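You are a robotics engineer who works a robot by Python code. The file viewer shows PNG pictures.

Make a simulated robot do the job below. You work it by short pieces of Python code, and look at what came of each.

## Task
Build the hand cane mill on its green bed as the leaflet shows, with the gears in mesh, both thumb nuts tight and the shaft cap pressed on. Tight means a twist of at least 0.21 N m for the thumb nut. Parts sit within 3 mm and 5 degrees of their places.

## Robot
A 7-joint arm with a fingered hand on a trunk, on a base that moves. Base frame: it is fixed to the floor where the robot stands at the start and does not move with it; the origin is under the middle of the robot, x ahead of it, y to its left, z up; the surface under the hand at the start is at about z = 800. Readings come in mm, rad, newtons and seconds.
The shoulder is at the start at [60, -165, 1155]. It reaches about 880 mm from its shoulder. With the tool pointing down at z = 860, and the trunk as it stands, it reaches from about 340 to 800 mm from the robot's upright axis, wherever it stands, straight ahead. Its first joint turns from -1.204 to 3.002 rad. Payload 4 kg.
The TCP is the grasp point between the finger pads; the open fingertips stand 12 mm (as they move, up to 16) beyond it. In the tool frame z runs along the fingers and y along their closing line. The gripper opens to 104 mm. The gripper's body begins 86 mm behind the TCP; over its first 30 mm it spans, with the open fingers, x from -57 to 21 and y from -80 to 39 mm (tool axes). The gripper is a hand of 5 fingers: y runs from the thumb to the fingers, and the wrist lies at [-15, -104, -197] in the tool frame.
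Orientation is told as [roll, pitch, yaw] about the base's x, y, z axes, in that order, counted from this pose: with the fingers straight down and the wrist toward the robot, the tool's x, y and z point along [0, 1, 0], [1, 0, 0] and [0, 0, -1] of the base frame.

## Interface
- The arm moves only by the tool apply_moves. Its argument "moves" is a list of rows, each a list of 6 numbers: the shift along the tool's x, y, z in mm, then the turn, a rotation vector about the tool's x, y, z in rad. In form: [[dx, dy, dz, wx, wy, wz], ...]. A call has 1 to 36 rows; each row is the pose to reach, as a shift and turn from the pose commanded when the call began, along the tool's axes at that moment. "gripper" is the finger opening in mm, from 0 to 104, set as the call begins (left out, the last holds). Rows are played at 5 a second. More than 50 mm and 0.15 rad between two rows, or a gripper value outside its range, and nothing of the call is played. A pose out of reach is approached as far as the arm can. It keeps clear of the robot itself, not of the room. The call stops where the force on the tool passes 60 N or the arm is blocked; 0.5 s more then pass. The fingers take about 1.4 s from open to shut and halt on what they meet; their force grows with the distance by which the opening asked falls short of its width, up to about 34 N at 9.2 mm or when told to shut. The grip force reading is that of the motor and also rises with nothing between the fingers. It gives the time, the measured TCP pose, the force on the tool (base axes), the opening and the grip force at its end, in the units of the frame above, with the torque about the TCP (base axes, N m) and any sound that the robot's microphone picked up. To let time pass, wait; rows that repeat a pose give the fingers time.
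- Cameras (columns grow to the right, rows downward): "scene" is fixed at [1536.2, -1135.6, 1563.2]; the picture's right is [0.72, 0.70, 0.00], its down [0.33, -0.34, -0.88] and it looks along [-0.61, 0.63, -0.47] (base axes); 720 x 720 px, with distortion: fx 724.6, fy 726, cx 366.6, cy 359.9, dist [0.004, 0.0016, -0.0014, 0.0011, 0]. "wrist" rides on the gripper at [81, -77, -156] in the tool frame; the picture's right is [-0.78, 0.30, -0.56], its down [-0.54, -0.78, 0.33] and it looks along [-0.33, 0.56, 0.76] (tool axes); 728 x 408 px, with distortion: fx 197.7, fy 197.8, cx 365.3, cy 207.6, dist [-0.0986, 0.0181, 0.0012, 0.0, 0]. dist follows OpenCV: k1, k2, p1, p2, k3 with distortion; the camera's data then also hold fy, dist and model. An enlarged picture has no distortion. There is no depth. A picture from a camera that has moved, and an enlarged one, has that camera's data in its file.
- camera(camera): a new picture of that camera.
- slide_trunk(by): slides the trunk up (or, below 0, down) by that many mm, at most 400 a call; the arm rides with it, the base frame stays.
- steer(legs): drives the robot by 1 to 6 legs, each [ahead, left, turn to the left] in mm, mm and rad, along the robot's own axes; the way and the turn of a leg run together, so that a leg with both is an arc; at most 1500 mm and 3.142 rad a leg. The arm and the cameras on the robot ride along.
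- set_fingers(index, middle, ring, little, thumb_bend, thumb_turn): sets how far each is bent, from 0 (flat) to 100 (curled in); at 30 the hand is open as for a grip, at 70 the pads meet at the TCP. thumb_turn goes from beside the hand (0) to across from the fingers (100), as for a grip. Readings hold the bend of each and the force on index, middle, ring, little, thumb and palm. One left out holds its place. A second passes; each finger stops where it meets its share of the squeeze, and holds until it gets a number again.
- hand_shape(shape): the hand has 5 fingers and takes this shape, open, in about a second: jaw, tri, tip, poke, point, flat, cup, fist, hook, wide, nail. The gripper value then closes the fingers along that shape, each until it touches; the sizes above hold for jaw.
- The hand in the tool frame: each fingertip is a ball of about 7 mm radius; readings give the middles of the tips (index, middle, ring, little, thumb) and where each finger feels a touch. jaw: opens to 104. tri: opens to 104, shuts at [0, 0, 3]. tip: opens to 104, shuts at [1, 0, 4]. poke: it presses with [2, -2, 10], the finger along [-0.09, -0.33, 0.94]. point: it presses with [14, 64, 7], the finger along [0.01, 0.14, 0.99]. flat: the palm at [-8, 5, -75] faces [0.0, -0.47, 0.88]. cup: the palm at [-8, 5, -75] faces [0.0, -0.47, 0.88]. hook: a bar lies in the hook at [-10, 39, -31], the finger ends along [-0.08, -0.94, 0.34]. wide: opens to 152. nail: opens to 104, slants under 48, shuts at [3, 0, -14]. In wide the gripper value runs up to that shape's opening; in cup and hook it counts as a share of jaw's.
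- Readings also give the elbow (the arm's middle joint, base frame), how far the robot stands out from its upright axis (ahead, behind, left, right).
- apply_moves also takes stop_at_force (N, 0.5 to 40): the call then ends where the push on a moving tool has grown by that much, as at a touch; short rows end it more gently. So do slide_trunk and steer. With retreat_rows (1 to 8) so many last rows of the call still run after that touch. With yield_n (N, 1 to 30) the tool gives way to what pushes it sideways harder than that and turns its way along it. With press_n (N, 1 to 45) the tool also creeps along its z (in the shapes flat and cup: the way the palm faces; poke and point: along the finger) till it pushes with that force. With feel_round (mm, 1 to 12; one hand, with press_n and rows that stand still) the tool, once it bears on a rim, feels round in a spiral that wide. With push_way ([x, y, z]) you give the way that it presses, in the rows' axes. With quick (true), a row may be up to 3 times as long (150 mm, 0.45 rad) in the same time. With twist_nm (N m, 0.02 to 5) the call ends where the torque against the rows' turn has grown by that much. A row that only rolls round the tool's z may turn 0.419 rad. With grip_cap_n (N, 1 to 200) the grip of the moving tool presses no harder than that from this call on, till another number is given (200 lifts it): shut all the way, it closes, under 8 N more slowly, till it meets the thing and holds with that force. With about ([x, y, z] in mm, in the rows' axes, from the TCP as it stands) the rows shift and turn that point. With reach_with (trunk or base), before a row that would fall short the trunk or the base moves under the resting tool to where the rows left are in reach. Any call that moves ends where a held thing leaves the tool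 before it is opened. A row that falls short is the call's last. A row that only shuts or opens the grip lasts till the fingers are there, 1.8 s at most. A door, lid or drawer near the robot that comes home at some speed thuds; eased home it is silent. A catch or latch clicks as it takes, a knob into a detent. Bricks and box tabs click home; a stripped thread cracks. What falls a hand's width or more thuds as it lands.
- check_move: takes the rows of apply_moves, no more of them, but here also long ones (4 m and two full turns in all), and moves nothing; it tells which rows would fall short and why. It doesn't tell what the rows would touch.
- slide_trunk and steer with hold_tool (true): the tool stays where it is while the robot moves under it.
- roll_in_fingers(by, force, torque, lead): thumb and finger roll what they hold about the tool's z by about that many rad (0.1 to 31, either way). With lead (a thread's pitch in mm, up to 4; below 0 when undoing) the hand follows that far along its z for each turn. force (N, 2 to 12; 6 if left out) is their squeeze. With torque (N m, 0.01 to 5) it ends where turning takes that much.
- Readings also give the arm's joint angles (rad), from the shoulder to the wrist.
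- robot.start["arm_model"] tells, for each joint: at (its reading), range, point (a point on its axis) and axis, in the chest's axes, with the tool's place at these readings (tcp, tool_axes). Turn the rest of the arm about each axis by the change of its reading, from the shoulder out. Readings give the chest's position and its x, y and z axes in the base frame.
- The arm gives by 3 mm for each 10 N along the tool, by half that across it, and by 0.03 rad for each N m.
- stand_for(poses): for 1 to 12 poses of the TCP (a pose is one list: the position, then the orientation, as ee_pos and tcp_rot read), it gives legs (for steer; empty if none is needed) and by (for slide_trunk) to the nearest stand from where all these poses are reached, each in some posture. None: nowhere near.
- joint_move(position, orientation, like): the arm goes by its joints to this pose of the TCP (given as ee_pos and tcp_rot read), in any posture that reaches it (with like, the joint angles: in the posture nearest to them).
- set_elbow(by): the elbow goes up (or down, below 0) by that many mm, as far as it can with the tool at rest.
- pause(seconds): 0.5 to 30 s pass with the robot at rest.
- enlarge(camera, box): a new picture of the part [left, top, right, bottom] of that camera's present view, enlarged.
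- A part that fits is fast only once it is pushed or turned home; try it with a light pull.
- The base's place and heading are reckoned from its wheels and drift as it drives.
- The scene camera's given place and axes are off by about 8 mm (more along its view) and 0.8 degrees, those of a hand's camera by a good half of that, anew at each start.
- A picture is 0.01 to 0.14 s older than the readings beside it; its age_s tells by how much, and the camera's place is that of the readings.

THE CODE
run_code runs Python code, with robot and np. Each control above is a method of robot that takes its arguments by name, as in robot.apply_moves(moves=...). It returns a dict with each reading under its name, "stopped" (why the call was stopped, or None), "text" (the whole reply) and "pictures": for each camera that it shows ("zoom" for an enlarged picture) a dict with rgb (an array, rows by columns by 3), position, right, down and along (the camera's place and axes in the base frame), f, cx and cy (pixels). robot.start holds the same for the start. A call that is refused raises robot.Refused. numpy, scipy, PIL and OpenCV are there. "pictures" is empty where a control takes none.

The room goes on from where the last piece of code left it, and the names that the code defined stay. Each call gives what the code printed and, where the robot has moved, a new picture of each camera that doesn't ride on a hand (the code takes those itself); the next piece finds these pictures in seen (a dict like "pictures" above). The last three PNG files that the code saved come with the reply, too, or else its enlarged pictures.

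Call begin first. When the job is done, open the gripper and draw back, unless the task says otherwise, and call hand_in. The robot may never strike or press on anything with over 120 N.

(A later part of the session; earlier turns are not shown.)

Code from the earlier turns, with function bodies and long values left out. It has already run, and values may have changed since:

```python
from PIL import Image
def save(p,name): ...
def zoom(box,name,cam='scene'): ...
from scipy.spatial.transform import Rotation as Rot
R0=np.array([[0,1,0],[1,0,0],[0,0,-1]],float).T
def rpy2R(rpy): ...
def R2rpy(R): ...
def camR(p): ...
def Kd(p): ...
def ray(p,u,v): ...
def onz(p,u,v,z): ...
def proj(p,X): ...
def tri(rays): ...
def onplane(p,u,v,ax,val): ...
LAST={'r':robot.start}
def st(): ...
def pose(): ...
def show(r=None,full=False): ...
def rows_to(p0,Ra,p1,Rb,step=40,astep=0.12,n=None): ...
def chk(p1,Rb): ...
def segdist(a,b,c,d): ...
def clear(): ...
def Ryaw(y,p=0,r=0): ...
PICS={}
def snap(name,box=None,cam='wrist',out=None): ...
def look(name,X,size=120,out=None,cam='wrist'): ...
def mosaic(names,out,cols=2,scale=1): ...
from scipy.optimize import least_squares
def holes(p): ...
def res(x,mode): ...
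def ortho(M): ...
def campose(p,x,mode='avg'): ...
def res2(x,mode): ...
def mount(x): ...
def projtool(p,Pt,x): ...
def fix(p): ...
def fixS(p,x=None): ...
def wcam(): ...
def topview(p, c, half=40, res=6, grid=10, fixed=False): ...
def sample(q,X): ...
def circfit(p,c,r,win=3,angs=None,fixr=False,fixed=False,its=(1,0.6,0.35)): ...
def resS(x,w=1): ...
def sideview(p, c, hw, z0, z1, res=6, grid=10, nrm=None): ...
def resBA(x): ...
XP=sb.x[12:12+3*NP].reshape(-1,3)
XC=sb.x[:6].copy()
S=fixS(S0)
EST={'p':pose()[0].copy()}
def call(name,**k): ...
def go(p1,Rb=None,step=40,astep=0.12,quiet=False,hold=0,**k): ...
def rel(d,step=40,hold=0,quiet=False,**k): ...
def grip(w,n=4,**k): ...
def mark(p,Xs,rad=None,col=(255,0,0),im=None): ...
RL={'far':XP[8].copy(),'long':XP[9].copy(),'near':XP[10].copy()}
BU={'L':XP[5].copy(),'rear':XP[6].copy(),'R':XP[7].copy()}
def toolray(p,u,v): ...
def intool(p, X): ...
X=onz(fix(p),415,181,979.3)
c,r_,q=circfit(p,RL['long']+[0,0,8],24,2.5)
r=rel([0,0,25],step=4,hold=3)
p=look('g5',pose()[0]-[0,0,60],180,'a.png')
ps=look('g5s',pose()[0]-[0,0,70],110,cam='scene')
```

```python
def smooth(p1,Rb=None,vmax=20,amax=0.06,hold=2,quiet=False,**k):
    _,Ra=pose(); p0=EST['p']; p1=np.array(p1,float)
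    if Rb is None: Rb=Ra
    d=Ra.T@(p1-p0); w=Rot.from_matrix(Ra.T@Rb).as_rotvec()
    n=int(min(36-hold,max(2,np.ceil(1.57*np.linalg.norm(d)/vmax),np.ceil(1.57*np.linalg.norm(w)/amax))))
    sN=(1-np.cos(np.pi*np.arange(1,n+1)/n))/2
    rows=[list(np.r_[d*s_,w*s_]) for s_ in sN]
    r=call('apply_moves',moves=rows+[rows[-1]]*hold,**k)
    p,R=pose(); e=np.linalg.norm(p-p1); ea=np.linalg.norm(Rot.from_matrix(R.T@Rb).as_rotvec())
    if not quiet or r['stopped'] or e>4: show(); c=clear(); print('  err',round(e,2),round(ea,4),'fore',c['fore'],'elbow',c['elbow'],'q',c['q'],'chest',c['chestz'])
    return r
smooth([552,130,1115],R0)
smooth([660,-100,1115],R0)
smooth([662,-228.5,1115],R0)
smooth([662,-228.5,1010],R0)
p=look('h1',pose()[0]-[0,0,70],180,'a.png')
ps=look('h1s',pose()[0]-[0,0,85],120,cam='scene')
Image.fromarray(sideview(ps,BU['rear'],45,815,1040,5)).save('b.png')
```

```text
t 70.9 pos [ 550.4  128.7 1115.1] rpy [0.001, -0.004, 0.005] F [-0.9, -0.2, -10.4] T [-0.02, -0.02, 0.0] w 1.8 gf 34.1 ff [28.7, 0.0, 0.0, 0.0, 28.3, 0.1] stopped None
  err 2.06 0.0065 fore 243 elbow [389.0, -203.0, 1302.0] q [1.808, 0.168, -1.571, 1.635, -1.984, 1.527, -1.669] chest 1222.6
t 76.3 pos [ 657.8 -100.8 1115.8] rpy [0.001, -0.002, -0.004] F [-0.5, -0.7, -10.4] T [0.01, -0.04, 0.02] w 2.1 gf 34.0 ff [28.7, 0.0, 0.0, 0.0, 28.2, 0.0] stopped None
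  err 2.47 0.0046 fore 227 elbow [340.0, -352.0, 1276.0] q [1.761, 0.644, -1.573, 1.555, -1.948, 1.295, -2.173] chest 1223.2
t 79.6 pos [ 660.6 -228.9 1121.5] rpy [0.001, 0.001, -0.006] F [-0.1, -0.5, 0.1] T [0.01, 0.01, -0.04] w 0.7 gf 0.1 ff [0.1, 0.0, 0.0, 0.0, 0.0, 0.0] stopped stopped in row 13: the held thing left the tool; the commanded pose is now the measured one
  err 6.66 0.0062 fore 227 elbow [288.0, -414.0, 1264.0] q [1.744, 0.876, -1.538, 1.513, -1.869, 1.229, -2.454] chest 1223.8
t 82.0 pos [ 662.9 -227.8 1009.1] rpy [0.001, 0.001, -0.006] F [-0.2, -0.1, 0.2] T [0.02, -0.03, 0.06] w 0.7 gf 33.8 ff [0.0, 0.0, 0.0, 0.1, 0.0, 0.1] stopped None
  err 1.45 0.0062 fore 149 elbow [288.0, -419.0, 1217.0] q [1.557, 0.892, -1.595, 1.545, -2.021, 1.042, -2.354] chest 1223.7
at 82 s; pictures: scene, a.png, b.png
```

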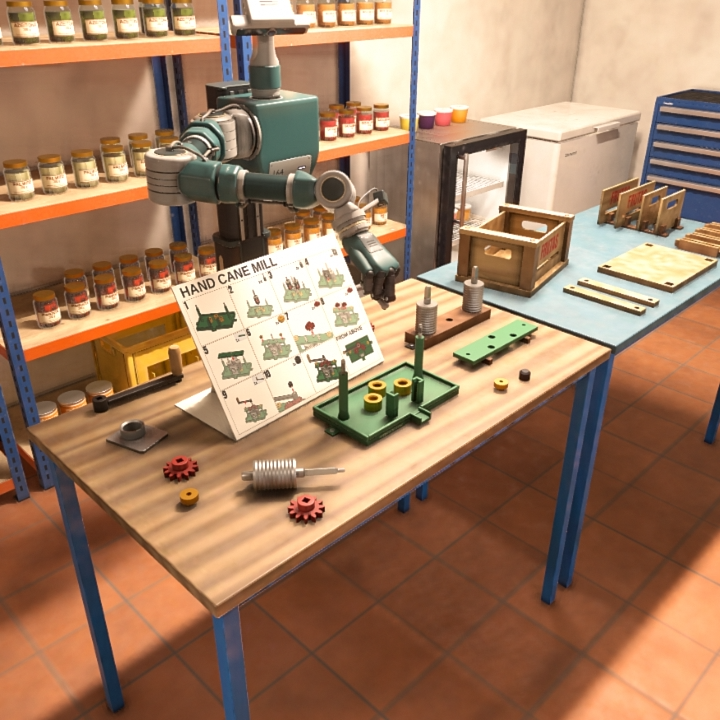

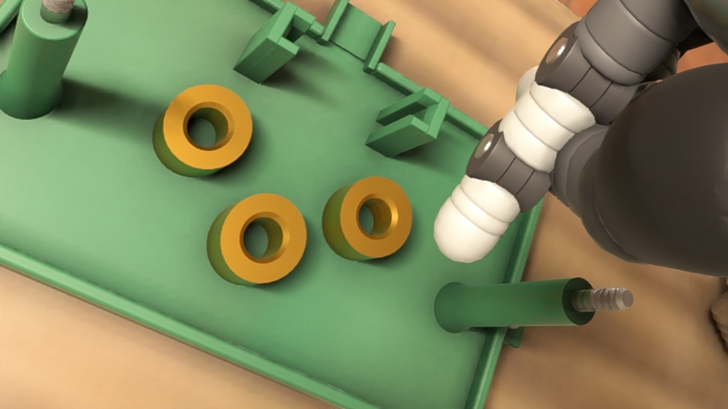

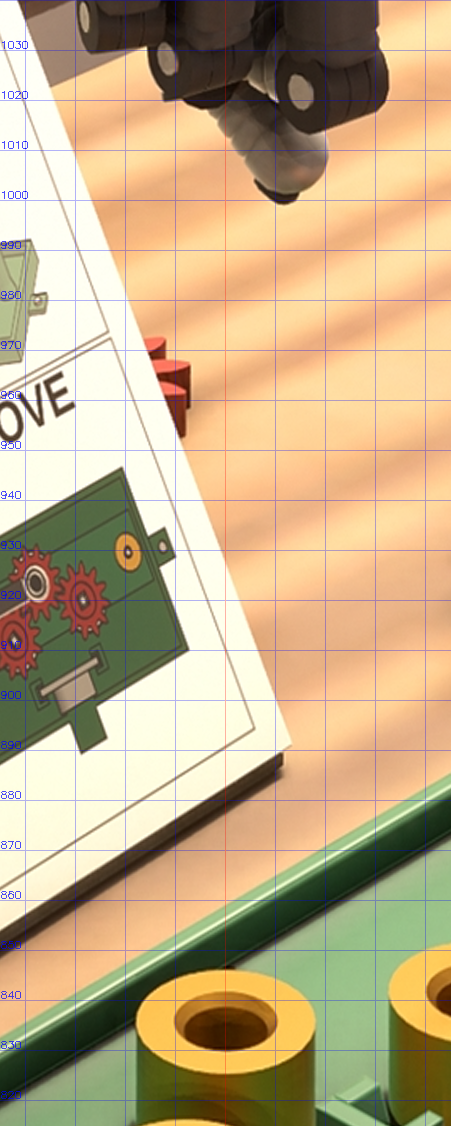

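```python
r=robot.camera(camera='scene'); print(r.get('t'),r['text'][:300])
a=seen['scene']['rgb'].astype(int); b=r['pictures']['scene']['rgb'].astype(int); c=robot.start['pictures']['scene']['rgb'].astype(int)
d=np.abs(b-c).sum(2).clip(0,255).astype(np.uint8)
Image.fromarray(d).save('c.png')
p=snap('drop',[225,430,355,560],'scene','a.png')
```

```text
None taken
at 82 s; pictures: c.png, a.png
```

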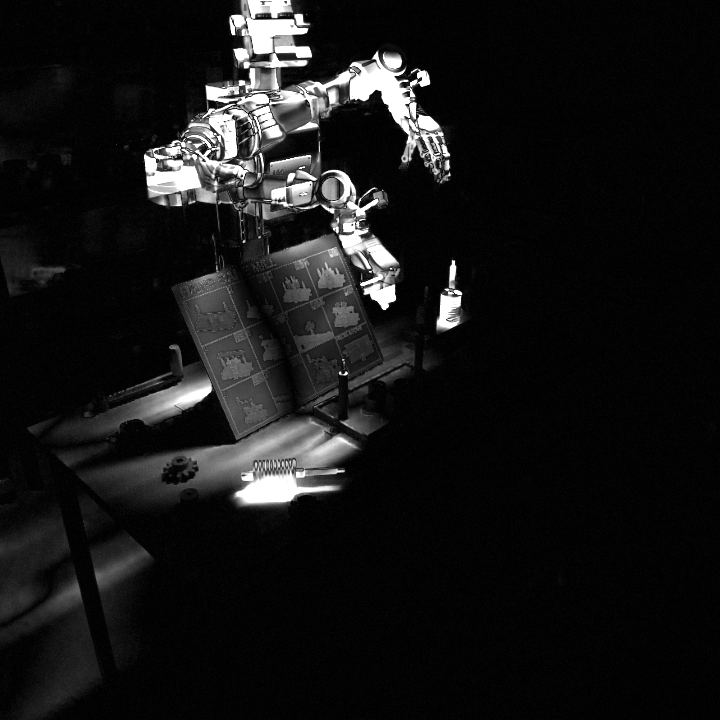

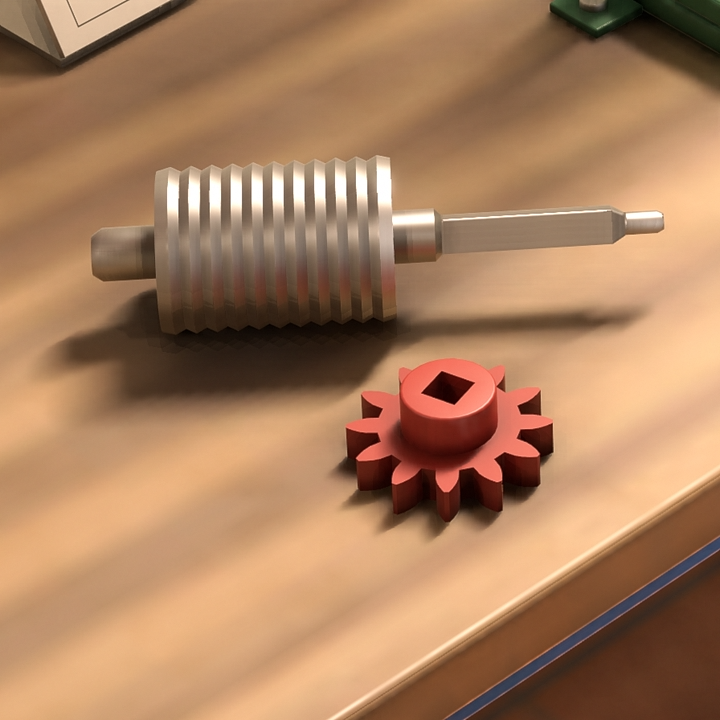

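```python
class Halt(Exception): pass
_call=call
def call(name,ok=False,**k):
    r=_call(name,**k)
    if r.get('stopped') and not ok and not any(x in k for x in ('stop_at_force','twist_nm','feel_round')):
        show(r); print(r['text']); raise Halt(r['stopped'])
    if r.get('stopped') and 'left the tool' in str(r['stopped']) and not ok:
        show(r); raise Halt(r['stopped'])
    return r
d=fix(PICS['drop'])
for z in (825,826,827):
    A=onz(d,93,254,z);B=onz(d,664,221,z);C1=onz(d,157,250,z);C2=onz(d,394,238,z); print(z,A,B,np.linalg.norm(A-B),(B-A)/np.linalg.norm(A-B),(C1+C2)/2,np.linalg.norm(C1-C2))
print('gearB',onz(d,448,388,826))
AM=robot.start['arm_model']; q0=np.array(AM['at']); JP=np.array(AM['point']); JA=np.array(AM['axis']); JA/=np.linalg.norm(JA,axis=1)[:,None]; JR=np.array(AM['range'])
T0=np.array(AM['tcp']); TA=ortho(np.array(AM['tool_axes']).T)
def fk(q,chest=(0,0,0),head=0):
    R=np.eye(3);t=np.zeros(3);pts=[]
    for i in range(7):
        pts.append(R@JP[i]+t)
        Ri=Rot.from_rotvec(JA[i]*(q[i]-q0[i])).as_matrix()
        t=t+R@(JP[i]-Ri@JP[i]); R=R@Ri
    Rh=Rot.from_euler('z',head).as_matrix(); c=np.array(chest,float)
    return Rh@(R@T0+t)+c,Rh@R@TA,np.array(pts)@Rh.T+c
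r=st(); print(fk(r['joint angles'],r['chest position'])[0],r['ee_pos'],fk(r['joint angles'],r['chest position'])[2])
def ik(p,R,chest,qi,head=0,elbow_up=0.0):
    qi=np.array(qi,float)
    def f(q):
        a,b,P=fk(q,chest,head)
        return np.r_[a-p,Rot.from_matrix(b.T@R).as_rotvec()*300,(q-qi)*0.3,elbow_up*(P[3,2]-chest[2]-340)*0.002]
    s=least_squares(f,np.clip(qi,JR[:,0]+0.06,JR[:,1]-0.06),bounds=(JR[:,0]+0.05,JR[:,1]-0.05),max_nfev=80)
    a,b,P=fk(s.x,chest,head)
    return s.x,np.linalg.norm(s.fun[:6]),P
```

```text
825 [ 700.18 -592.1   825.  ] [ 808.15 -458.7   825.  ] 171.62463930761274 [0.63 0.78 0.  ] [ 734.64 -549.95  825.  ] 70.88364059952858
826 [ 701.31 -592.84  826.  ] [ 809.14 -459.62  826.  ] 171.3909804872773 [0.63 0.78 0.  ] [ 735.72 -550.75  826.  ] 70.78713587905024
827 [ 702.43 -593.57  827.  ] [ 810.12 -460.54  827.  ] 171.15732166694164 [0.63 0.78 0.  ] [ 736.81 -551.54  827.  ] 70.6906311585719
gearB [ 823.35 -558.11  826.  ]
[ 661.28 -226.29 1013.67] [662.9, -227.8, 1009.1] [[  60.7   -96.7  1223.9 ]
 [  60.7  -166.7  1224.  ]
 [ 124.7  -246.11 1223.45]
 [ 289.65 -418.81 1221.33]
 [ 383.1  -372.48 1217.82]
 [ 555.81 -240.39 1210.46]
 [ 589.08 -240.57 1166.71]]
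at 82 s; pictures: none, as the robot has not moved
```

```python
from scipy.spatial import cKDTree
def cyl(c,r,z0,z1,ds=4):
    th=np.linspace(0,2*np.pi,max(8,int(2*np.pi*r/ds)),endpoint=False); out=[]
    for z in np.linspace(z0,z1,max(2,int((z1-z0)/ds))): out.append(np.c_[c[0]+r*np.cos(th),c[1]+r*np.sin(th),z+0*th])
    for rr in np.arange(0,r,ds): out.append(np.c_[c[0]+rr*np.cos(th),c[1]+rr*np.sin(th),z1+0*th])
    return np.vstack(out)
def quad(a,b,c,d,ds=6):
    a,b,c,d=map(np.array,(a,b,c,d)); n=int(np.linalg.norm(b-a)/ds)+2; m=int(np.linalg.norm(d-a)/ds)+2
    u,v=np.meshgrid(np.linspace(0,1,n),np.linspace(0,1,m)); u=u.reshape(-1,1);v=v.reshape(-1,1)
    return a*(1-u)*(1-v)+b*u*(1-v)+c*u*v+d*(1-u)*v
LL=onz(S,236,441,802);LR=onz(S,384,362,802);TL=onplane(S,172,288,1,LL[1]-3);TR=onplane(S,334,234,1,LR[1]-3); print(LL,LR,TL,TR,onz(S,175,405,802))
LEAF=(TL,TR)
print('table',[onz(S,*uv,802) for uv in [(28,430),(218,612),(610,350),(412,279)]])
OB={'leaf':quad(LL,LR,TR,TL),'postR':np.vstack([cyl([674.9,-336],9,813,911),cyl([674.9,-336],4,911,939)]),'postL':np.vstack([cyl([674.0,-121],9,813,911),cyl([674,-121],4,911,939)]),
 'near':np.vstack([cyl(RL['near'],25,827,897),cyl(RL['near'],8,897,940)]),'far':np.vstack([cyl(RL['far'],25,827,897),cyl(RL['far'],8,897,940)]),
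 'rack':quad([521,5,827],[583,5,827],[583,256,827],[521,256,827]),'bed':quad([605,-361,826],[752,-361,826],[752,-96,826],[605,-96,826]),
 'slots':np.vstack([cyl([728,-192],11,813,866),cyl([728,-264],11,813,866)]),'gearB':np.vstack([cyl([823,-558],31,802,814),cyl([823,-558],14,802,827)]),
 'table':quad([265,-780,802],[900,-780,802],[900,320,802],[265,320,802],8)}
def seg(a,b,r,n=5): return [(np.array(a)+(np.array(b)-np.array(a))*t,r) for t in np.linspace(0,1,n)]
def handsph(w,shape='tri'):
    h=w/2+7; S_=[]
    act={'tri':[9,-9],'tip':[0.5],'jaw':[6,-11,-28,-43]}[shape]
    for x in act:
        zt=4 if x>-40 else -15
        S_+=seg([x,h,zt],[x,h*0.75+22,zt-22],8.5,3)+seg([x,h*0.75+22,zt-22],[x,h*0.55+33,-42],10,3)+seg([x,h*0.55+33,-42],[x,28,-82],11,4)
    for x in [-9,-27,-45][len(act)-1:]: S_+=seg([x,28,-82],[x,30,-38],11,4)+seg([x,30,-38],[x,0,-35],10,3)
    S_+=seg([0,-h,3],[0,-h*0.7-22,-25],9,3)+seg([0,-h*0.7-22,-25],[0,-h*0.3-40,-60],12,3)+seg([0,-h*0.3-38,-65],[-2,-50,-110],22,3)
    for x in (3,-18,-38): S_+=seg([x,18,-92],[x*0.7-5,-45,-140],20,4)
    S_+=seg([-15,-55,-145],[-15,-104,-197],42,3)
    S_+=[(np.array([88,-89,-172.]),28)]+seg([20,-90,-180],[80,-95,-185],12,3)
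    return np.array([s[0] for s in S_]),np.array([s[1] for s in S_])
TREES={}
def clearance(p,R,P=None,w=60,shape='tri',skip=()):
    C,r=handsph(w,shape); C=C@R.T+p; tag=['hand']*len(r); tag[-4:]=['cam']*4
    if P is not None:
        a=seg(P[1],P[3],60,8)+seg(P[3],P[5],45,10); C=np.vstack([C,[s[0] for s in a]]); r=np.r_[r,[s[1] for s in a]]; tag+=['upper']*8+['fore']*10
    out={}
    for k,v in OB.items():
        if k in skip: continue
        if k not in TREES or TREES[k][0] is not v: TREES[k]=(v,cKDTree(v))
        d=TREES[k][1].query(C)[0]-r; j=d.argmin(); out[k]=(round(d[j]),tag[j])
    return dict(sorted(out.items(),key=lambda kv:kv[1][0])[:3])
up=np.array([0,0,1.]); a=np.array([0.63,0.777,0]); RC=np.array([735.7,-550.8,826])
def Rxz(x,z): return np.array([x,np.cross(z,x),z]).T
def Rpick(th): return Rxz(a*np.cos(th)-up*np.sin(th),-up*np.cos(th)-a*np.sin(th))
def Rplace(th,ang):
    h=np.array([np.cos(ang),np.sin(ang),0]); return Rxz(up*np.cos(th)+h*np.sin(th),-up*np.sin(th)+h*np.cos(th))
qn=np.array(st()['joint angles'])
for th in (0.6,0.785,0.9):
  for bx,by in [(150,-100),(150,-200),(180,-150)]:
    for cz in (1150,1250):
        q,e,P=ik(RC,Rpick(th),(bx,by,cz),qn); print('pick',th,bx,by,cz,round(e,1),q,clearance(RC,Rpick(th),P,66))
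for th in (0.6,0.785,0.9):
  for ang in (0.3,0,-0.3,-0.6):
    p=np.array([551.8,130.6,866]); q,e,P=ik(p,Rplace(th,ang),(150,-100,1250),qn); print('place',th,ang,round(e,1),q,clearance(p,Rplace(th,ang),P,60))
```

```text
[ 581.51 -519.95  802.  ] [ 558.63 -103.22  802.  ] [ 425.49 -522.95 1058.59] [ 404.12 -106.22 1059.57] [ 393.79 -531.85  802.  ]
table [array([ 279.7 , -776.86,  802.  ]), array([ 895.76, -777.34,  802.  ]), array([880.59, 309.59, 802.  ]), array([270.77, 310.77, 802.  ])]
pick 0.6 150 -100 1150 0.0 [ 1.44  0.87 -1.85  1.29 -2.38  1.45 -2.02] {'leaf': (-1, 'upper'), 'table': (7, 'hand'), 'gearB': (11, 'hand')}
pick 0.6 150 -100 1250 0.0 [ 1.26  0.75 -1.88  1.08 -2.42  1.28 -1.93] {'table': (7, 'hand'), 'gearB': (11, 'hand'), 'leaf': (52, 'upper')}
pick 0.6 150 -200 1150 0.0 [ 1.45  0.73 -1.86  1.38 -2.34  1.61 -1.87] {'leaf': (6, 'upper'), 'table': (7, 'hand'), 'gearB': (11, 'hand')}
pick 0.6 150 -200 1250 0.0 [ 1.28  0.63 -1.89  1.18 -2.41  1.46 -1.79] {'table': (7, 'hand'), 'gearB': (11, 'hand'), 'postR': (54, 'fore')}
pick 0.6 180 -150 1150 0.0 [ 1.45  0.89 -1.85  1.49 -2.39  1.58 -1.89] {'leaf': (4, 'upper'), 'table': (7, 'hand'), 'gearB': (11, 'hand')}
pick 0.6 180 -150 1250 0.0 [ 1.27  0.78 -1.88  1.29 -2.45  1.42 -1.79] {'table': (7, 'hand'), 'gearB': (11, 'hand'), 'postR': (54, 'fore')}
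pick 0.785 150 -100 1150 0.0 [ 1.44  0.76 -1.92  1.19 -2.4   1.54 -2.08] {'leaf': (-2, 'upper'), 'table': (7, 'hand'), 'gearB': (9, 'hand')}
pick 0.785 150 -100 1250 0.0 [ 1.25  0.63 -1.94  0.93 -2.42  1.37 -2.01] {'table': (7, 'hand'), 'gearB': (9, 'hand'), 'postR': (38, 'fore')}
pick 0.785 150 -200 1150 0.0 [ 1.45  0.62 -1.93  1.26 -2.34  1.7  -1.95] {'leaf': (3, 'upper'), 'table': (7, 'hand'), 'gearB': (9, 'hand')}
pick 0.785 150 -200 1250 0.0 [ 1.26  0.5  -1.95  1.02 -2.39  1.54 -1.9 ] {'table': (7, 'hand'), 'gearB': (9, 'hand'), 'postR': (38, 'fore')}
pick 0.785 180 -150 1150 0.0 [ 1.45  0.78 -1.93  1.39 -2.39  1.68 -1.96] {'leaf': (6, 'upper'), 'table': (7, 'hand'), 'gearB': (9, 'hand')}
pick 0.785 180 -150 1250 0.0 [ 1.27  0.66 -1.95  1.16 -2.43  1.52 -1.87] {'table': (7, 'hand'), 'gearB': (9, 'hand'), 'postR': (38, 'fore')}
pick 0.9 150 -100 1150 0.0 [ 1.43  0.69 -1.97  1.11 -2.41  1.58 -2.12] {'leaf': (-4, 'upper'), 'table': (6, 'hand'), 'gearB': (7, 'hand')}
pick 0.9 150 -100 1250 0.0 [ 1.23  0.54 -1.98  0.82 -2.42  1.41 -2.07] {'table': (6, 'hand'), 'gearB': (7, 'hand'), 'bed': (23, 'cam')}
pick 0.9 150 -200 1150 0.0 [ 1.44  0.55 -1.97  1.17 -2.34  1.75 -2.01] {'leaf': (-1, 'upper'), 'table': (6, 'hand'), 'gearB': (7, 'hand')}
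pick 0.9 150 -200 1250 0.0 [ 1.24  0.42 -1.98  0.9  -2.38  1.58 -1.97] {'table': (6, 'hand'), 'gearB': (7, 'hand'), 'bed': (23, 'cam')}
pick 0.9 180 -150 1150 0.0 [ 1.45  0.71 -1.97  1.32 -2.4   1.73 -2.  ] {'leaf': (3, 'upper'), 'table': (6, 'hand'), 'gearB': (7, 'hand')}
pick 0.9 180 -150 1250 0.0 [ 1.25  0.58 -1.99  1.07 -2.43  1.57 -1.93] {'table': (6, 'hand'), 'gearB': (7, 'hand'), 'bed': (23, 'cam')}
place 0.6 0.3 35.8 [ 1.02 -0.35 -2.06  1.38 -2.81  1.96  0.36] {'leaf': (-8, 'upper'), 'near': (-5, 'hand'), 'rack': (17, 'hand')}
place 0.6 0 81.0 [ 1.06 -0.35 -2.03  1.31 -2.62  1.96  0.53] {'leaf': (1, 'upper'), 'near': (5, 'hand'), 'far': (8, 'hand')}
place 0.6 -0.3 117.4 [ 1.17 -0.35 -2.03  1.3  -2.26  1.96  0.78] {'far': (-2, 'hand'), 'near': (15, 'hand'), 'rack': (20, 'hand')}
place 0.6 -0.6 142.0 [ 1.24 -0.35 -2.    1.25 -1.95  1.96  1.01] {'far': (-16, 'hand'), 'rack': (16, 'hand'), 'near': (21, 'hand')}
place 0.785 0.3 27.2 [ 1.08 -0.35 -2.    1.41 -2.63  1.96  0.27] {'near': (-3, 'hand'), 'leaf': (9, 'upper'), 'far': (19, 'hand')}
place 0.785 0 66.3 [ 1.13 -0.35 -1.98  1.35 -2.41  1.96  0.47] {'near': (4, 'hand'), 'far': (6, 'hand'), 'rack': (21, 'hand')}
place 0.785 -0.3 96.5 [ 1.19 -0.35 -1.96  1.3  -2.15  1.96  0.7 ] {'far': (-2, 'hand'), 'near': (12, 'hand'), 'rack': (21, 'hand')}
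place 0.785 -0.6 116.8 [ 1.23 -0.35 -1.92  1.23 -1.9   1.96  0.92] {'far': (-7, 'hand'), 'near': (20, 'hand'), 'rack': (21, 'hand')}
place 0.9 0.3 23.1 [ 1.11 -0.35 -1.96  1.41 -2.54  1.96  0.2 ] {'near': (-4, 'hand'), 'leaf': (15, 'upper'), 'far': (18, 'hand')}
place 0.9 0 58.3 [ 1.15 -0.35 -1.94  1.35 -2.33  1.96  0.41] {'near': (3, 'hand'), 'far': (6, 'hand'), 'rack': (22, 'hand')}
place 0.9 -0.3 84.9 [ 1.2  -0.35 -1.91  1.28 -2.1   1.96  0.64] {'far': (-2, 'hand'), 'near': (11, 'hand'), 'rack': (22, 'hand')}
place 0.9 -0.6 102.3 [ 1.22 -0.35 -1.88  1.2  -1.88  1.96  0.86] {'far': (-6, 'hand'), 'near': (20, 'hand'), 'rack': (22, 'hand')}
at 82 s; pictures: none, as the robot has not moved
```

```python
for th in (0.785,0.9,0.98):
  for ang in (0,0.4,0.8,1.2,1.57,1.9,2.3,2.7):
    p=BU['rear']+[0,0,35+8+8]; best=None
    for bx,by in [(150,-100),(150,-200)]:
        q,e,P=ik(p,Rplace(th,ang),(bx,by,1330),qn,elbow_up=1); print('bed',th,ang,by,round(e,1),q,clearance(p,Rplace(th,ang),P,56))
```

```text
bed 0.785 0 -100 0.0 [ 1.4   0.24 -2.44  1.73 -2.47  1.62  0.67] {'leaf': (21, 'fore'), 'bed': (43, 'hand'), 'postR': (44, 'hand')}
bed 0.785 0 -200 0.0 [ 1.38 -0.03 -2.41  1.56 -2.27  1.65  0.67] {'leaf': (21, 'fore'), 'bed': (43, 'hand'), 'postR': (44, 'hand')}
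bed 0.785 0.4 -100 14.1 [ 1.44  0.37 -2.52  1.87 -2.81  1.48  0.49] {'leaf': (-3, 'hand'), 'postR': (34, 'hand'), 'slots': (36, 'hand')}
bed 0.785 0.4 -200 0.0 [ 1.42  0.1  -2.49  1.76 -2.66  1.53  0.56] {'leaf': (-6, 'fore'), 'postR': (34, 'hand'), 'slots': (36, 'hand')}
bed 0.785 0.8 -100 21.2 [-0.15 -0.35  0.36  1.88 -2.81  0.75 -2.81] {'leaf': (-39, 'fore'), 'postR': (26, 'hand'), 'slots': (30, 'hand')}
bed 0.785 0.8 -200 45.6 [ 1.51  0.19 -2.52  1.85 -2.81  1.32  0.32] {'leaf': (-7, 'hand'), 'postR': (26, 'hand'), 'slots': (30, 'hand')}
bed 0.785 1.2 -100 0.0 [ 0.04  0.76 -0.56  1.81 -2.81  0.49 -1.71] {'leaf': (-35, 'fore'), 'postR': (7, 'hand'), 'slots': (23, 'hand')}
bed 0.785 1.2 -200 0.0 [-0.12 -0.02 -0.08  1.82 -2.81  0.8  -2.55] {'leaf': (-37, 'fore'), 'postR': (7, 'hand'), 'slots': (23, 'hand')}
bed 0.785 1.57 -100 0.0 [ 0.84  1.02 -1.59  1.63 -1.96  0.01 -2.2 ] {'postR': (-8, 'hand'), 'leaf': (13, 'fore'), 'slots': (21, 'hand')}
bed 0.785 1.57 -200 0.0 [ 0.7   0.84 -1.39  1.69 -2.81  0.26 -1.43] {'postR': (-8, 'hand'), 'leaf': (-5, 'fore'), 'slots': (21, 'hand')}
bed 0.785 1.9 -100 45.1 [ 0.48  0.9  -0.92  1.6  -1.57  0.57 -2.95] {'postR': (-8, 'hand'), 'leaf': (-3, 'fore'), 'slots': (10, 'hand')}
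bed 0.785 1.9 -200 0.0 [ 1.46  0.58 -2.49  1.49 -1.84 -0.39 -1.96] {'postR': (-8, 'hand'), 'slots': (10, 'hand'), 'bed': (43, 'hand')}
bed 0.785 2.3 -100 117.7 [ 0.75  0.9  -1.19  1.64 -1.57  0.71 -2.95] {'postR': (2, 'hand'), 'slots': (5, 'hand'), 'leaf': (42, 'fore')}
bed 0.785 2.3 -200 82.2 [ 0.8   0.73 -1.27  1.57 -1.57  0.66 -2.95] {'postR': (2, 'hand'), 'slots': (5, 'hand'), 'leaf': (33, 'fore')}
bed 0.785 2.7 -100 190.6 [ 1.09  0.86 -1.6   1.71 -1.57  0.72 -2.95] {'slots': (7, 'hand'), 'postR': (16, 'hand'), 'bed': (43, 'hand')}
bed 0.785 2.7 -200 156.6 [ 1.01  0.68 -1.5   1.62 -1.57  0.76 -2.95] {'slots': (7, 'hand'), 'postR': (16, 'hand'), 'bed': (43, 'hand')}
bed 0.9 0 -100 0.0 [ 1.39  0.3  -2.35  1.74 -2.43  1.61  0.51] {'leaf': (43, 'fore'), 'postR': (44, 'hand'), 'bed': (44, 'hand')}
bed 0.9 0 -200 0.1 [ 1.41 -0.01 -2.37  1.56 -2.2   1.6   0.55] {'leaf': (43, 'fore'), 'postR': (44, 'hand'), 'bed': (44, 'hand')}
bed 0.9 0.4 -100 0.0 [ 1.43  0.43 -2.46  1.88 -2.8   1.44  0.35] {'leaf': (15, 'fore'), 'postR': (34, 'hand'), 'slots': (35, 'hand')}
bed 0.9 0.4 -200 0.0 [ 1.42  0.14 -2.42  1.76 -2.58  1.51  0.39] {'leaf': (15, 'fore'), 'postR': (34, 'hand'), 'slots': (35, 'hand')}
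bed 0.9 0.8 -100 57.6 [ 1.58  0.48 -2.52  1.91 -2.81  1.14  0.06] {'leaf': (12, 'hand'), 'postR': (28, 'hand'), 'slots': (30, 'hand')}
bed 0.9 0.8 -200 21.8 [ 1.52  0.22 -2.52  1.85 -2.81  1.27  0.23] {'leaf': (12, 'hand'), 'postR': (28, 'hand'), 'slots': (30, 'hand')}
bed 0.9 1.2 -100 0.0 [ 0.03  0.68 -0.48  1.85 -2.81  0.67 -1.85] {'leaf': (-38, 'fore'), 'postR': (11, 'hand'), 'slots': (24, 'hand')}
bed 0.9 1.2 -200 20.6 [-0.1  -0.25  0.13  1.83 -2.81  0.92 -2.91] {'leaf': (-41, 'fore'), 'postR': (11, 'hand'), 'slots': (24, 'hand')}
bed 0.9 1.57 -100 0.0 [ 0.84  1.03 -1.54  1.69 -2.57  0.17 -1.65] {'postR': (-3, 'hand'), 'leaf': (20, 'fore'), 'slots': (24, 'hand')}
bed 0.9 1.57 -200 0.0 [ 0.75  0.83 -1.43  1.73 -2.81  0.41 -1.46] {'postR': (-3, 'hand'), 'leaf': (7, 'fore'), 'slots': (24, 'hand')}
bed 0.9 1.9 -100 26.9 [ 0.62  0.95 -1.13  1.6  -1.57  0.47 -2.95] {'postR': (-1, 'hand'), 'leaf': (15, 'fore'), 'slots': (15, 'hand')}
bed 0.9 1.9 -200 0.0 [ 1.13  0.78 -1.87  1.56 -1.31  0.1  -2.89] {'postR': (-1, 'hand'), 'slots': (15, 'hand'), 'bed': (44, 'hand')}
bed 0.9 2.3 -100 100.8 [ 0.98  0.93 -1.54  1.67 -1.57  0.52 -2.95] {'postR': (11, 'hand'), 'slots': (12, 'hand'), 'bed': (44, 'hand')}
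bed 0.9 2.3 -200 65.2 [ 0.95  0.75 -1.49  1.58 -1.57  0.54 -2.95] {'postR': (11, 'hand'), 'slots': (12, 'hand'), 'bed': (44, 'hand')}
bed 0.9 2.7 -100 171.7 [ 1.49  0.78 -2.26  1.77 -1.57  0.24 -2.95] {'slots': (13, 'hand'), 'postR': (19, 'hand'), 'bed': (44, 'hand')}
bed 0.9 2.7 -200 140.1 [ 1.24  0.67 -1.85  1.66 -1.57  0.51 -2.95] {'slots': (13, 'hand'), 'postR': (19, 'hand'), 'bed': (44, 'hand')}
bed 0.98 0 -100 0.0 [ 1.38  0.34 -2.28  1.73 -2.39  1.6   0.39] {'postR': (43, 'hand'), 'bed': (44, 'hand'), 'slots': (45, 'hand')}
bed 0.98 0 -200 0.0 [ 1.4   0.03 -2.3   1.55 -2.18  1.61  0.45] {'postR': (43, 'hand'), 'bed': (44, 'hand'), 'slots': (45, 'hand')}
bed 0.98 0.4 -100 0.0 [ 1.42  0.47 -2.38  1.87 -2.74  1.43  0.21] {'leaf': (30, 'fore'), 'postR': (34, 'hand'), 'slots': (34, 'hand')}
bed 0.98 0.4 -200 0.0 [ 1.41  0.17 -2.35  1.75 -2.53  1.5   0.27] {'leaf': (30, 'fore'), 'postR': (34, 'hand'), 'slots': (34, 'hand')}
bed 0.98 0.8 -100 39.9 [ 1.57  0.49 -2.52  1.91 -2.81  1.13  0.  ] {'leaf': (24, 'hand'), 'slots': (29, 'hand'), 'postR': (30, 'hand')}
bed 0.98 0.8 -200 4.8 [ 1.52  0.24 -2.52  1.86 -2.81  1.25  0.17] {'leaf': (24, 'hand'), 'slots': (29, 'hand'), 'postR': (30, 'hand')}
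bed 0.98 1.2 -100 0.0 [-0.02  0.52 -0.32  1.87 -2.81  0.82 -2.09] {'leaf': (-36, 'fore'), 'postR': (13, 'hand'), 'slots': (25, 'hand')}
bed 0.98 1.2 -200 37.5 [-0.06  0.05 -0.11  1.82 -2.81  0.92 -2.57] {'leaf': (-32, 'fore'), 'postR': (13, 'hand'), 'slots': (25, 'hand')}
bed 0.98 1.57 -100 0.0 [ 0.95  1.02 -1.67  1.73 -2.75  0.25 -1.46] {'postR': (1, 'hand'), 'slots': (25, 'hand'), 'leaf': (33, 'fore')}
bed 0.98 1.57 -200 0.0 [ 0.79  0.81 -1.46  1.76 -2.81  0.51 -1.48] {'postR': (1, 'hand'), 'leaf': (16, 'fore'), 'slots': (25, 'hand')}
bed 0.98 1.9 -100 13.5 [ 0.73  0.97 -1.28  1.6  -1.57  0.42 -2.95] {'postR': (7, 'hand'), 'slots': (19, 'hand'), 'leaf': (28, 'fore')}
bed 0.98 1.9 -200 0.0 [ 1.22  0.76 -1.99  1.61 -2.23  0.11 -1.95] {'postR': (7, 'hand'), 'slots': (19, 'hand'), 'bed': (44, 'hand')}
bed 0.98 2.3 -100 87.5 [ 1.13  0.93 -1.76  1.68 -1.57  0.4  -2.95] {'slots': (17, 'hand'), 'postR': (18, 'hand'), 'bed': (44, 'hand')}
bed 0.98 2.3 -200 52.3 [ 1.05  0.75 -1.64  1.59 -1.57  0.46 -2.95] {'slots': (17, 'hand'), 'postR': (18, 'hand'), 'bed': (44, 'hand')}
bed 0.98 2.7 -100 155.4 [ 1.63  0.68 -2.52  1.77 -1.58  0.02 -2.95] {'slots': (17, 'hand'), 'postR': (22, 'hand'), 'bed': (44, 'hand')}
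bed 0.98 2.7 -200 126.5 [ 1.37  0.64 -2.06  1.68 -1.57  0.35 -2.95] {'slots': (17, 'hand'), 'postR': (22, 'hand'), 'bed': (44, 'hand')}
at 82 s; pictures: none, as the robot has not moved
```

```python
go([660,-150,1130],R0,quiet=True)
call('hand_shape',shape='tri')
call('slide_trunk',by=80,hold_tool=True); show(); print(clear())
p=snap('col',[130,60,390,320],'scene')
im=p['rgb'].copy()
for x in (0,50,100,150):
    for z in (850,900,1000,1100,1200):
        im=mark(p,[x,0,z],im=im,col=(255,255,0) if x else (0,255,0))
Image.fromarray(im).save('a.png')
snap('w',out='b.png')
print(st()['text'])
```

```text
t 86.1 pos [ 660.1 -148.6 1128. ] rpy [-0.003, -0.002, 0.004] F [0.2, 0.5, -0.5] T [0.0, 0.0, 0.0] w 97.3 gf 0.1 ff [0.0, 0.1, 0.0, 0.0, 0.1, 0.1] stopped None
{'elbow': [318.0, -385.0, 1318.0], 'wrist': [556.0, -163.0, 1325.0], 'fore': 262, 'upper': 278, 'q': [1.632, 0.757, -1.585, 1.59, -2.037, 1.178, -2.217], 'chestz': np.float64(1301.2)}
t: 86.1
ee_pos: [660.1, -148.6, 1128.0]
tcp_rot: [-0.003, -0.002, 0.004]
force: [0.2, 0.5, -0.5]
ft_torque: [0.0, 0.0, 0.0]
width: 97.3
gripper_force: 0.1
shape: tri
bend: [31.0, 30.0, 95.0, 96.0, 34.0, 97.0]
finger forces: [0.0, 0.1, 0.0, 0.0, 0.1, 0.1]
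fingertips: [[8.4, 57.1, 2.9], [-8.0, 58.8, 3.8], [-25.9, -6.4, -54.4], [-35.3, -9.6, -62.4], [0.8, -59.5, 0.6]]
joint angles: [1.632, 0.757, -1.585, 1.59, -2.037, 1.178, -2.217]
elbow: [318.1, -385.0, 1318.1]
trunk travel left (down, up): [-798.0, 112.0]
robot x, y, heading: [3.0, -3.1, -0.001]
stands out: [735.0, 240.0, 240.0, 456.0]
chest position: [3.4, -2.6, 1301.2]
chest axes: [[1.0, 0.0, -0.0031], [0.0, 1.0, 0.0027], [0.0031, -0.0027, 1.0]]
at 87 s; pictures: scene, a.png, b.png
```

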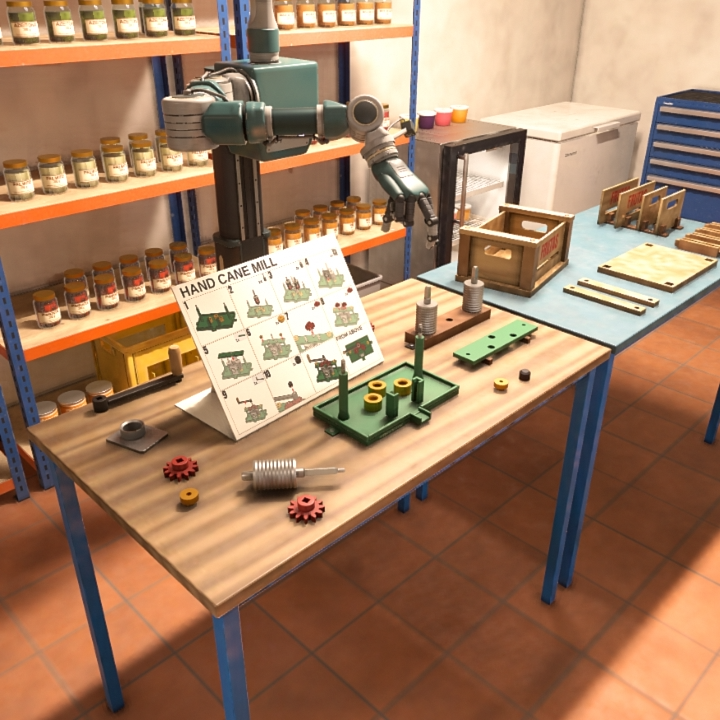

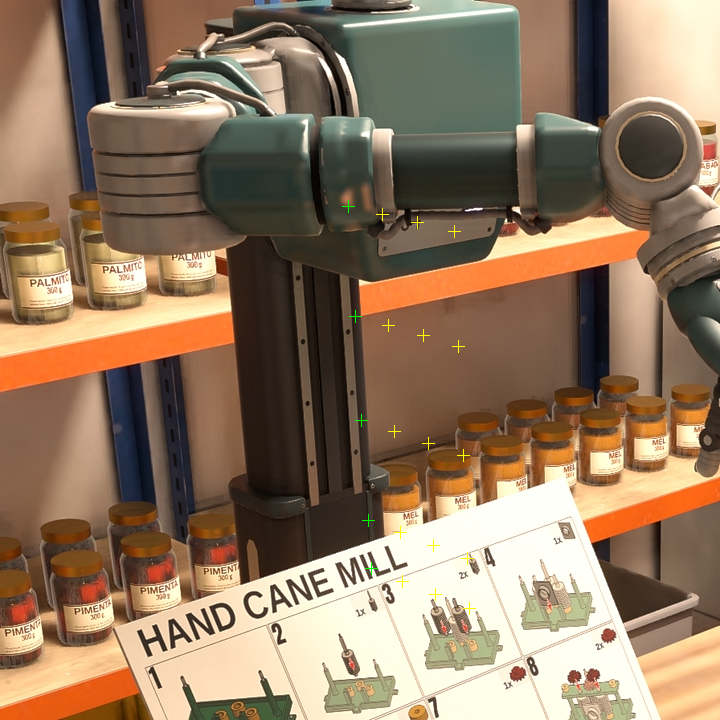

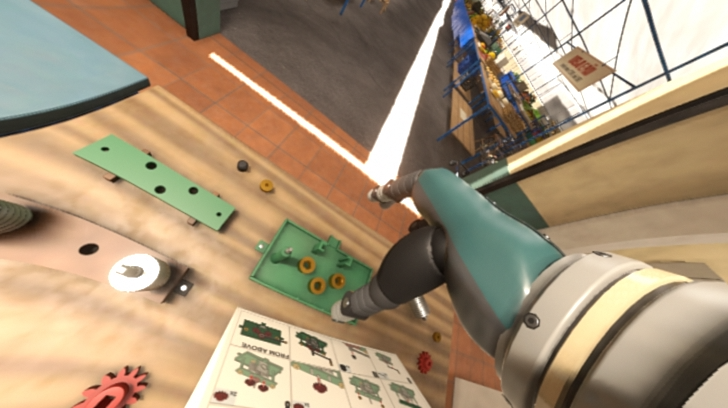

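```python
DR={'R':np.eye(3),'t':np.zeros(3)}
def toW(X): return DR['R']@np.array(X,float)+DR['t']
def conv(r):
    if 'raw' not in r: r['raw']={k:r[k] for k in ('ee_pos','tcp_rot','elbow','chest position','chest axes')}
    w=r['raw']
    r['ee_pos']=toW(w['ee_pos']).round(2).tolist(); r['tcp_rot']=R2rpy(DR['R']@rpy2R(w['tcp_rot'])).tolist(); r['elbow']=toW(w['elbow']).tolist()
    r['chest position']=toW(w['chest position']).tolist(); r['chest axes']=(np.array(w['chest axes'])@DR['R'].T).tolist()
def _call(name,**k):
    p0,Ra=pose()
    r=getattr(robot,name)(**k)
    if 'ee_pos' in r:
        conv(r); LAST['r']=r; m=np.array(r['ee_pos'],float)
        if 'sound' in r or 'thud' in r['text'] or 'click' in r['text']: print('SOUND:',[l for l in r['text'].split('\n') if 'sound' in l or 'thud' in l or 'click' in l])
        if name=='apply_moves' and not r['stopped'] and not any(x in k for x in ('press_n','yield_n','about','reach_with')):
            d=Ra@np.array(k['moves'][-1][:3]); pr=EST['p']+d
            g=0.35 if np.linalg.norm(d)<30 else 0.6
            if np.linalg.norm(m-pr)>3: g=1
            EST['p']=pr+g*(m-pr)
        elif name in('pause','hand_shape','set_fingers') and np.linalg.norm(m-EST['p'])<2.5: EST['p']=EST['p']+0.25*(m-EST['p'])
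        else: EST['p']=m
    return r
def snap(name,box=None,cam='wrist',out=None):
    if box is None: r=robot.camera(camera=cam); p=r['pictures'][cam]
    else: r=robot.enlarge(camera=cam,box=[int(round(x)) for x in box]); p=r['pictures']['zoom']
    p=dict(p); p['tcp']=pose(); p['cam']=cam; p['state']=st(); PICS[name]=p
    if cam=='wrist':
        p['position']=toW(p['position'])
        for k in ('right','down','along'): p[k]=DR['R']@p[k]
    if out: save(p,out)
    return p
def shiftworld(dR,dt,pics=()):
    DR['R']=dR@DR['R']; DR['t']=dR@DR['t']+dt; conv(st()); EST['p']=dR@EST['p']+dt
    for n in pics:
        p=PICS[n]; p['position']=dR@p['position']+dt
        for k in ('right','down','along'): p[k]=dR@p[k]
        p['tcp']=(dR@p['tcp'][0]+dt,dR@p['tcp'][1])
def armP():
    r=st(); ax=np.array(r['chest axes']); _,_,P=fk(r['joint angles'],r['chest position'],np.arctan2(ax[0,1],ax[0,0])); return P
def cl(w=60,shape='tri',skip=()): return clearance(*pose(),armP(),w,shape,skip)
r=call('steer',legs=[[170,-100,0]]); show(); print(r['text'])
```

```text
t 91.2 pos [ 827.8 -248.5 1127.8] rpy [-0.003, -0.002, 0.005] F [-0.6, 0.0, -0.6] T [0.02, 0.01, 0.0] w 97.3 gf 0.0 ff [0.0, 0.0, 0.0, 0.0, 0.1, 0.0] stopped None
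t: 91.2
ee_pos: [827.8, -248.5, 1127.8]
tcp_rot: [-0.003, -0.002, 0.005]
force: [-0.6, 0.0, -0.6]
ft_torque: [0.02, 0.01, 0.0]
width: 97.3
gripper_force: 0.0
shape: tri
bend: [31.0, 30.0, 95.0, 96.0, 34.0, 97.0]
finger forces: [0.0, 0.0, 0.0, 0.0, 0.1, 0.0]
fingertips: [[8.4, 57.1, 2.9], [-8.0, 58.8, 3.8], [-25.9, -6.4, -54.4], [-35.3, -9.6, -62.4], [0.8, -59.5, 0.6]]
joint angles: [1.632, 0.756, -1.583, 1.59, -2.037, 1.178, -2.217]
elbow: [491.1, -484.0, 1317.7]
trunk travel left (down, up): [-796.0, 114.0]
robot x, y, heading: [170.6, -97.4, 0.001]
stands out: [735.0, 240.0, 240.0, 455.0]
chest position: [174.5, -102.9, 1301.1]
chest axes: [[1.0, 0.0006, -0.0031], [-0.0006, 1.0, 0.0027], [0.0031, -0.0027, 1.0]]
at 91 s; pictures: scene
```

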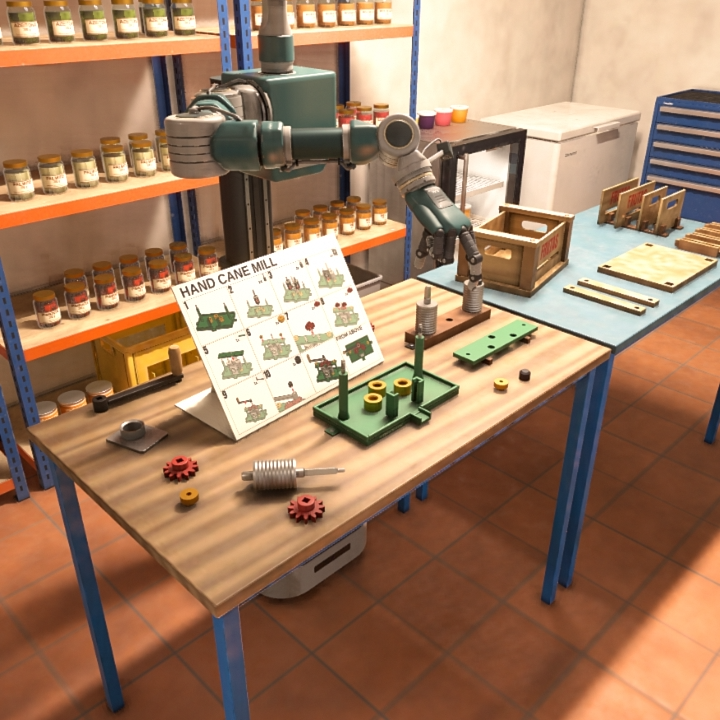

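```python
def measure_circles(n,items):
    out=[]
    for X,rad in items:
        p=PICS[n]; uv=proj(fix(p),X)[0]
        if not(20<uv[0]<708 and 15<uv[1]<394): continue
        c,r_,q=circfit(p,X,rad,min(4,rad*0.45),its=(1,1,0.6,0.35))
        print('  ',n,X,c-X,round(r_,2),round(q,2))
        if q>0.7 and abs(r_-rad)<0.6: out.append((c,np.array(X,float)))
    return out
def register(pairs,pics=()):
    A=np.array([p[0][:2] for p in pairs]);B=np.array([p[1][:2] for p in pairs]); ca,cb=A.mean(0),B.mean(0)
    a_,b_=A-ca,B-cb; th=np.arctan2(np.sum(a_[:,0]*b_[:,1]-a_[:,1]*b_[:,0]),np.sum(a_*b_))
    dR=Rot.from_euler('z',th).as_matrix(); dt=np.r_[cb,0]-dR@np.r_[ca,0]
    print('reg theta',round(th,4),'shift at centre',cb-ca,'rms',np.sqrt(np.mean((a_@dR[:2,:2].T-b_)**2)))
    shiftworld(dR,dt,pics)
bushes=[(BU[k],18) for k in BU]; bholes=[(XP[i],8.4) for i in (1,2,3)]
pairs=[]
for i,(p,a_,X,it) in enumerate([([700,-260,1060],(0,0,0),[680,-228,836],bushes),([720,-300,1060],(0.2,0,-0.3),[680,-228,836],bushes),([700,20,1060],(0,0,0),[695,130,825],bholes),([680,40,1060],(0,0,0.3),[695,130,825],bholes)]):
    go(p,rpy2R(a_),quiet=True,hold=2); look(f'k{i}',X,200); pairs+=measure_circles(f'k{i}',it)
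mosaic([f'k{i}' for i in range(4)],'a.png',scale=0.6)
```

```text
k0 [ 688.32 -185.93  835.92] [-3.26  0.67  0.  ] 17.97 1.0
   k0 [ 658.85 -228.46  835.94] [-3.22  0.73  0.  ] 17.96 1.0
   k0 [ 688.78 -270.69  835.91] [-3.34  0.78  0.  ] 17.92 1.0
   k1 [ 688.32 -185.93  835.92] [-2.92  0.46  0.  ] 18.08 1.0
   k1 [ 658.85 -228.46  835.94] [-2.95  0.45  0.  ] 18.06 1.0
   k1 [ 688.78 -270.69  835.91] [-2.93  0.37  0.  ] 18.01 1.0
   k2 [705.67 173.86 825.05] [-1.83  1.44  0.  ] 8.38 1.0
   k2 [676.18 131.23 825.08] [-1.95  1.4   0.  ] 8.39 1.0
   k2 [706.11  89.   825.04] [-1.96  1.26  0.  ] 8.37 1.0
   k3 [705.67 173.86 825.05] [-2.1   1.36  0.  ] 8.34 1.0
   k3 [676.18 131.23 825.08] [-2.2  1.3  0. ] 8.37 1.0
   k3 [706.11  89.   825.04] [-2.21  1.17  0.  ] 8.36 1.0
at 101 s; pictures: scene, a.png
```

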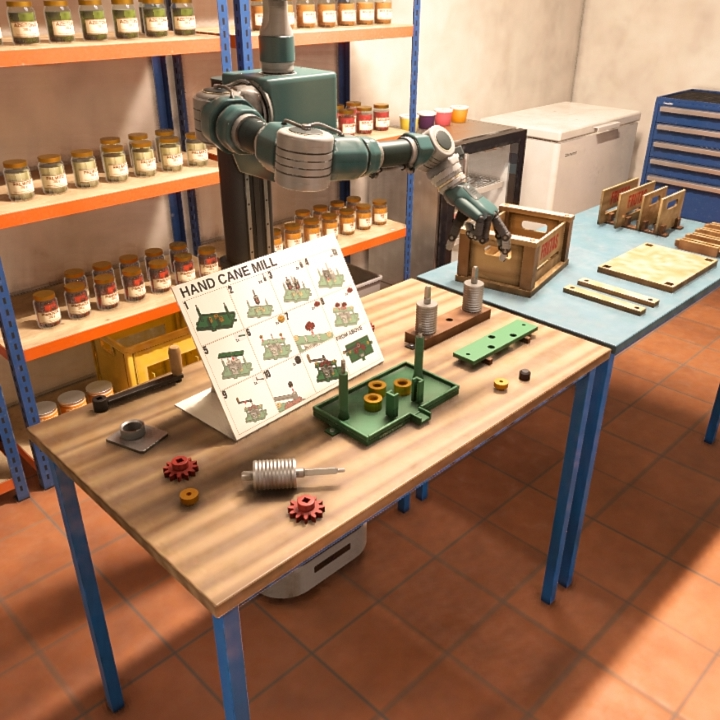

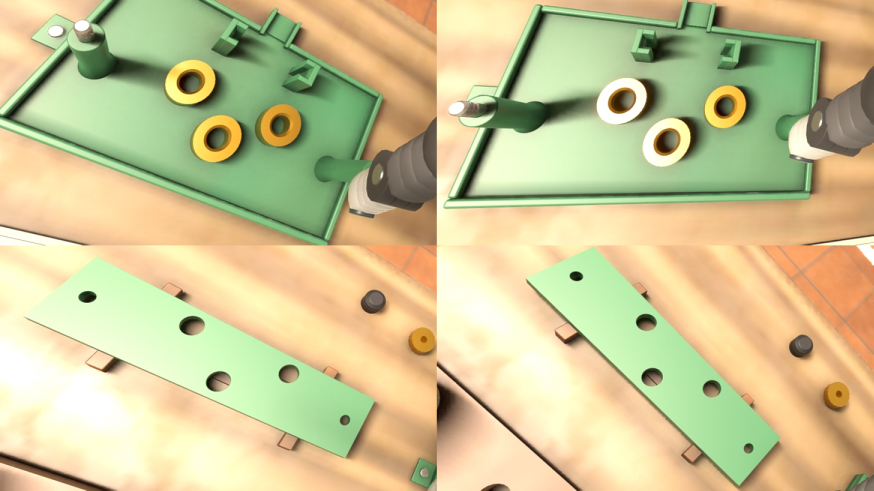

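```python
register(pairs,[f'k{i}' for i in range(4)])
TH=0.9; RP=Rplace(TH,0.0)
go([700,-150,1150],R0,quiet=True,gripper=60)
print(chk([659,-228.5,1100],RP)[:400])
go([659,-228.5,1100],RP); print(cl())
r=call('set_elbow',by=150); show(); print(clear(),cl())
for z in (1050,1000,960,930):
    go([659,-228.5,z],RP); c=cl(); print(c)
    if c.get('leaf',(99,))[0]<55: break
```

```text
reg theta 0.0028 shift at centre [ 2.57 -0.95] rms 0.3180864912513334
every row is in reach
fingertips at the last pose, as now bent (base frame): [[665.0, -265.0, 1100.0], [651.0, -265.0, 1089.0], [601.0, -221.0, 1125.0], [588.0, -220.0, 1124.0], [657.0, -190.0, 1095.0]]
t 108.4 pos [ 658.97 -228.13 1096.9 ] rpy [0.671, -0.001, -1.577] F [-0.7, 0.6, 0.0] T [-0.02, -0.03, 0.01] w 60.4 gf 0.0 ff [0.0, 0.1, 0.1, 0.0, 0.1, 0.1] stopped None
  err 3.12 0.0065 fore 218 elbow [534.0, -422.0, 1363.0] q [1.805, 0.52, -2.016, 2.229, -2.091, 1.955, 0.34] chest 1301.6
{'postR': (156, 'hand'), 'postL': (160, 'hand'), 'leaf': (162, 'hand')}
t 109.9 pos [ 658.97 -228.83 1097.3 ] rpy [0.672, 0.001, -1.574] F [0.2, 0.4, 0.2] T [0.02, -0.03, 0.0] w 60.4 gf 0.0 ff [0.1, 0.1, 0.1, 0.0, 0.1, 0.0] stopped None
{'elbow': [502.0, -297.0, 1511.0], 'wrist': [525.0, -125.0, 1242.0], 'fore': 218, 'upper': 300, 'q': [2.286, 0.129, -2.527, 2.229, -1.796, 1.358, 0.565], 'chestz': np.float64(1301.5)} {'postR': (156, 'hand'), 'postL': (161, 'hand'), 'leaf': (162, 'hand')}
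t 110.8 pos [ 656.77 -228.63 1050.1 ] rpy [0.669, -0.002, -1.564] F [-0.5, -0.1, 0.3] T [0.0, 0.0, 0.01] w 60.4 gf 0.1 ff [0.1, 0.1, 0.0, 0.0, 0.1, 0.0] stopped None
  err 2.24 0.0071 fore 179 elbow [536.0, -308.0, 1457.0] q [2.093, 0.166, -2.51, 2.196, -1.932, 1.459, 0.635] chest 1301.6
{'postR': (116, 'hand'), 'postL': (119, 'hand'), 'leaf': (133, 'hand')}
t 111.7 pos [ 659.87 -228.13  999.7 ] rpy [0.675, -0.003, -1.577] F [0.1, 1.2, 0.5] T [-0.01, 0.01, -0.01] w 60.4 gf 0.1 ff [0.0, 0.0, 0.1, 0.1, 0.1, 0.0] stopped None
  err 0.99 0.0082 fore 147 elbow [559.0, -333.0, 1380.0] q [1.85, 0.248, -2.431, 2.114, -2.089, 1.614, 0.634] chest 1302.0
{'postR': (79, 'hand'), 'postL': (80, 'hand'), 'leaf': (101, 'fore')}
t 112.4 pos [ 660.77 -228.82  963.2 ] rpy [0.669, 0.004, -1.566] F [0.2, 0.5, -0.1] T [0.0, 0.01, -0.07] w 60.4 gf 0.2 ff [0.1, 0.1, 0.1, 0.0, 0.0, 0.1] stopped None
  err 3.67 0.0063 fore 131 elbow [562.0, -350.0, 1335.0] q [1.712, 0.291, -2.402, 2.059, -2.204, 1.656, 0.611] chest 1301.8
{'postR': (60, 'hand'), 'postL': (62, 'hand'), 'leaf': (83, 'fore')}
t 113.2 pos [ 657.88 -230.13  929.4 ] rpy [0.676, 0.0, -1.575] F [0.6, 0.3, -0.7] T [-0.02, -0.01, 0.02] w 60.4 gf 0.1 ff [0.0, 0.1, 0.0, 0.0, 0.0, 0.1] stopped None
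  err 2.07 0.0068 fore 119 elbow [567.0, -340.0, 1303.0] q [1.625, 0.264, -2.431, 1.991, -2.251, 1.646, 0.648] chest 1301.7
{'postR': (47, 'hand'), 'postL': (54, 'hand'), 'leaf': (62, 'fore')}
at 113 s; pictures: scene
```

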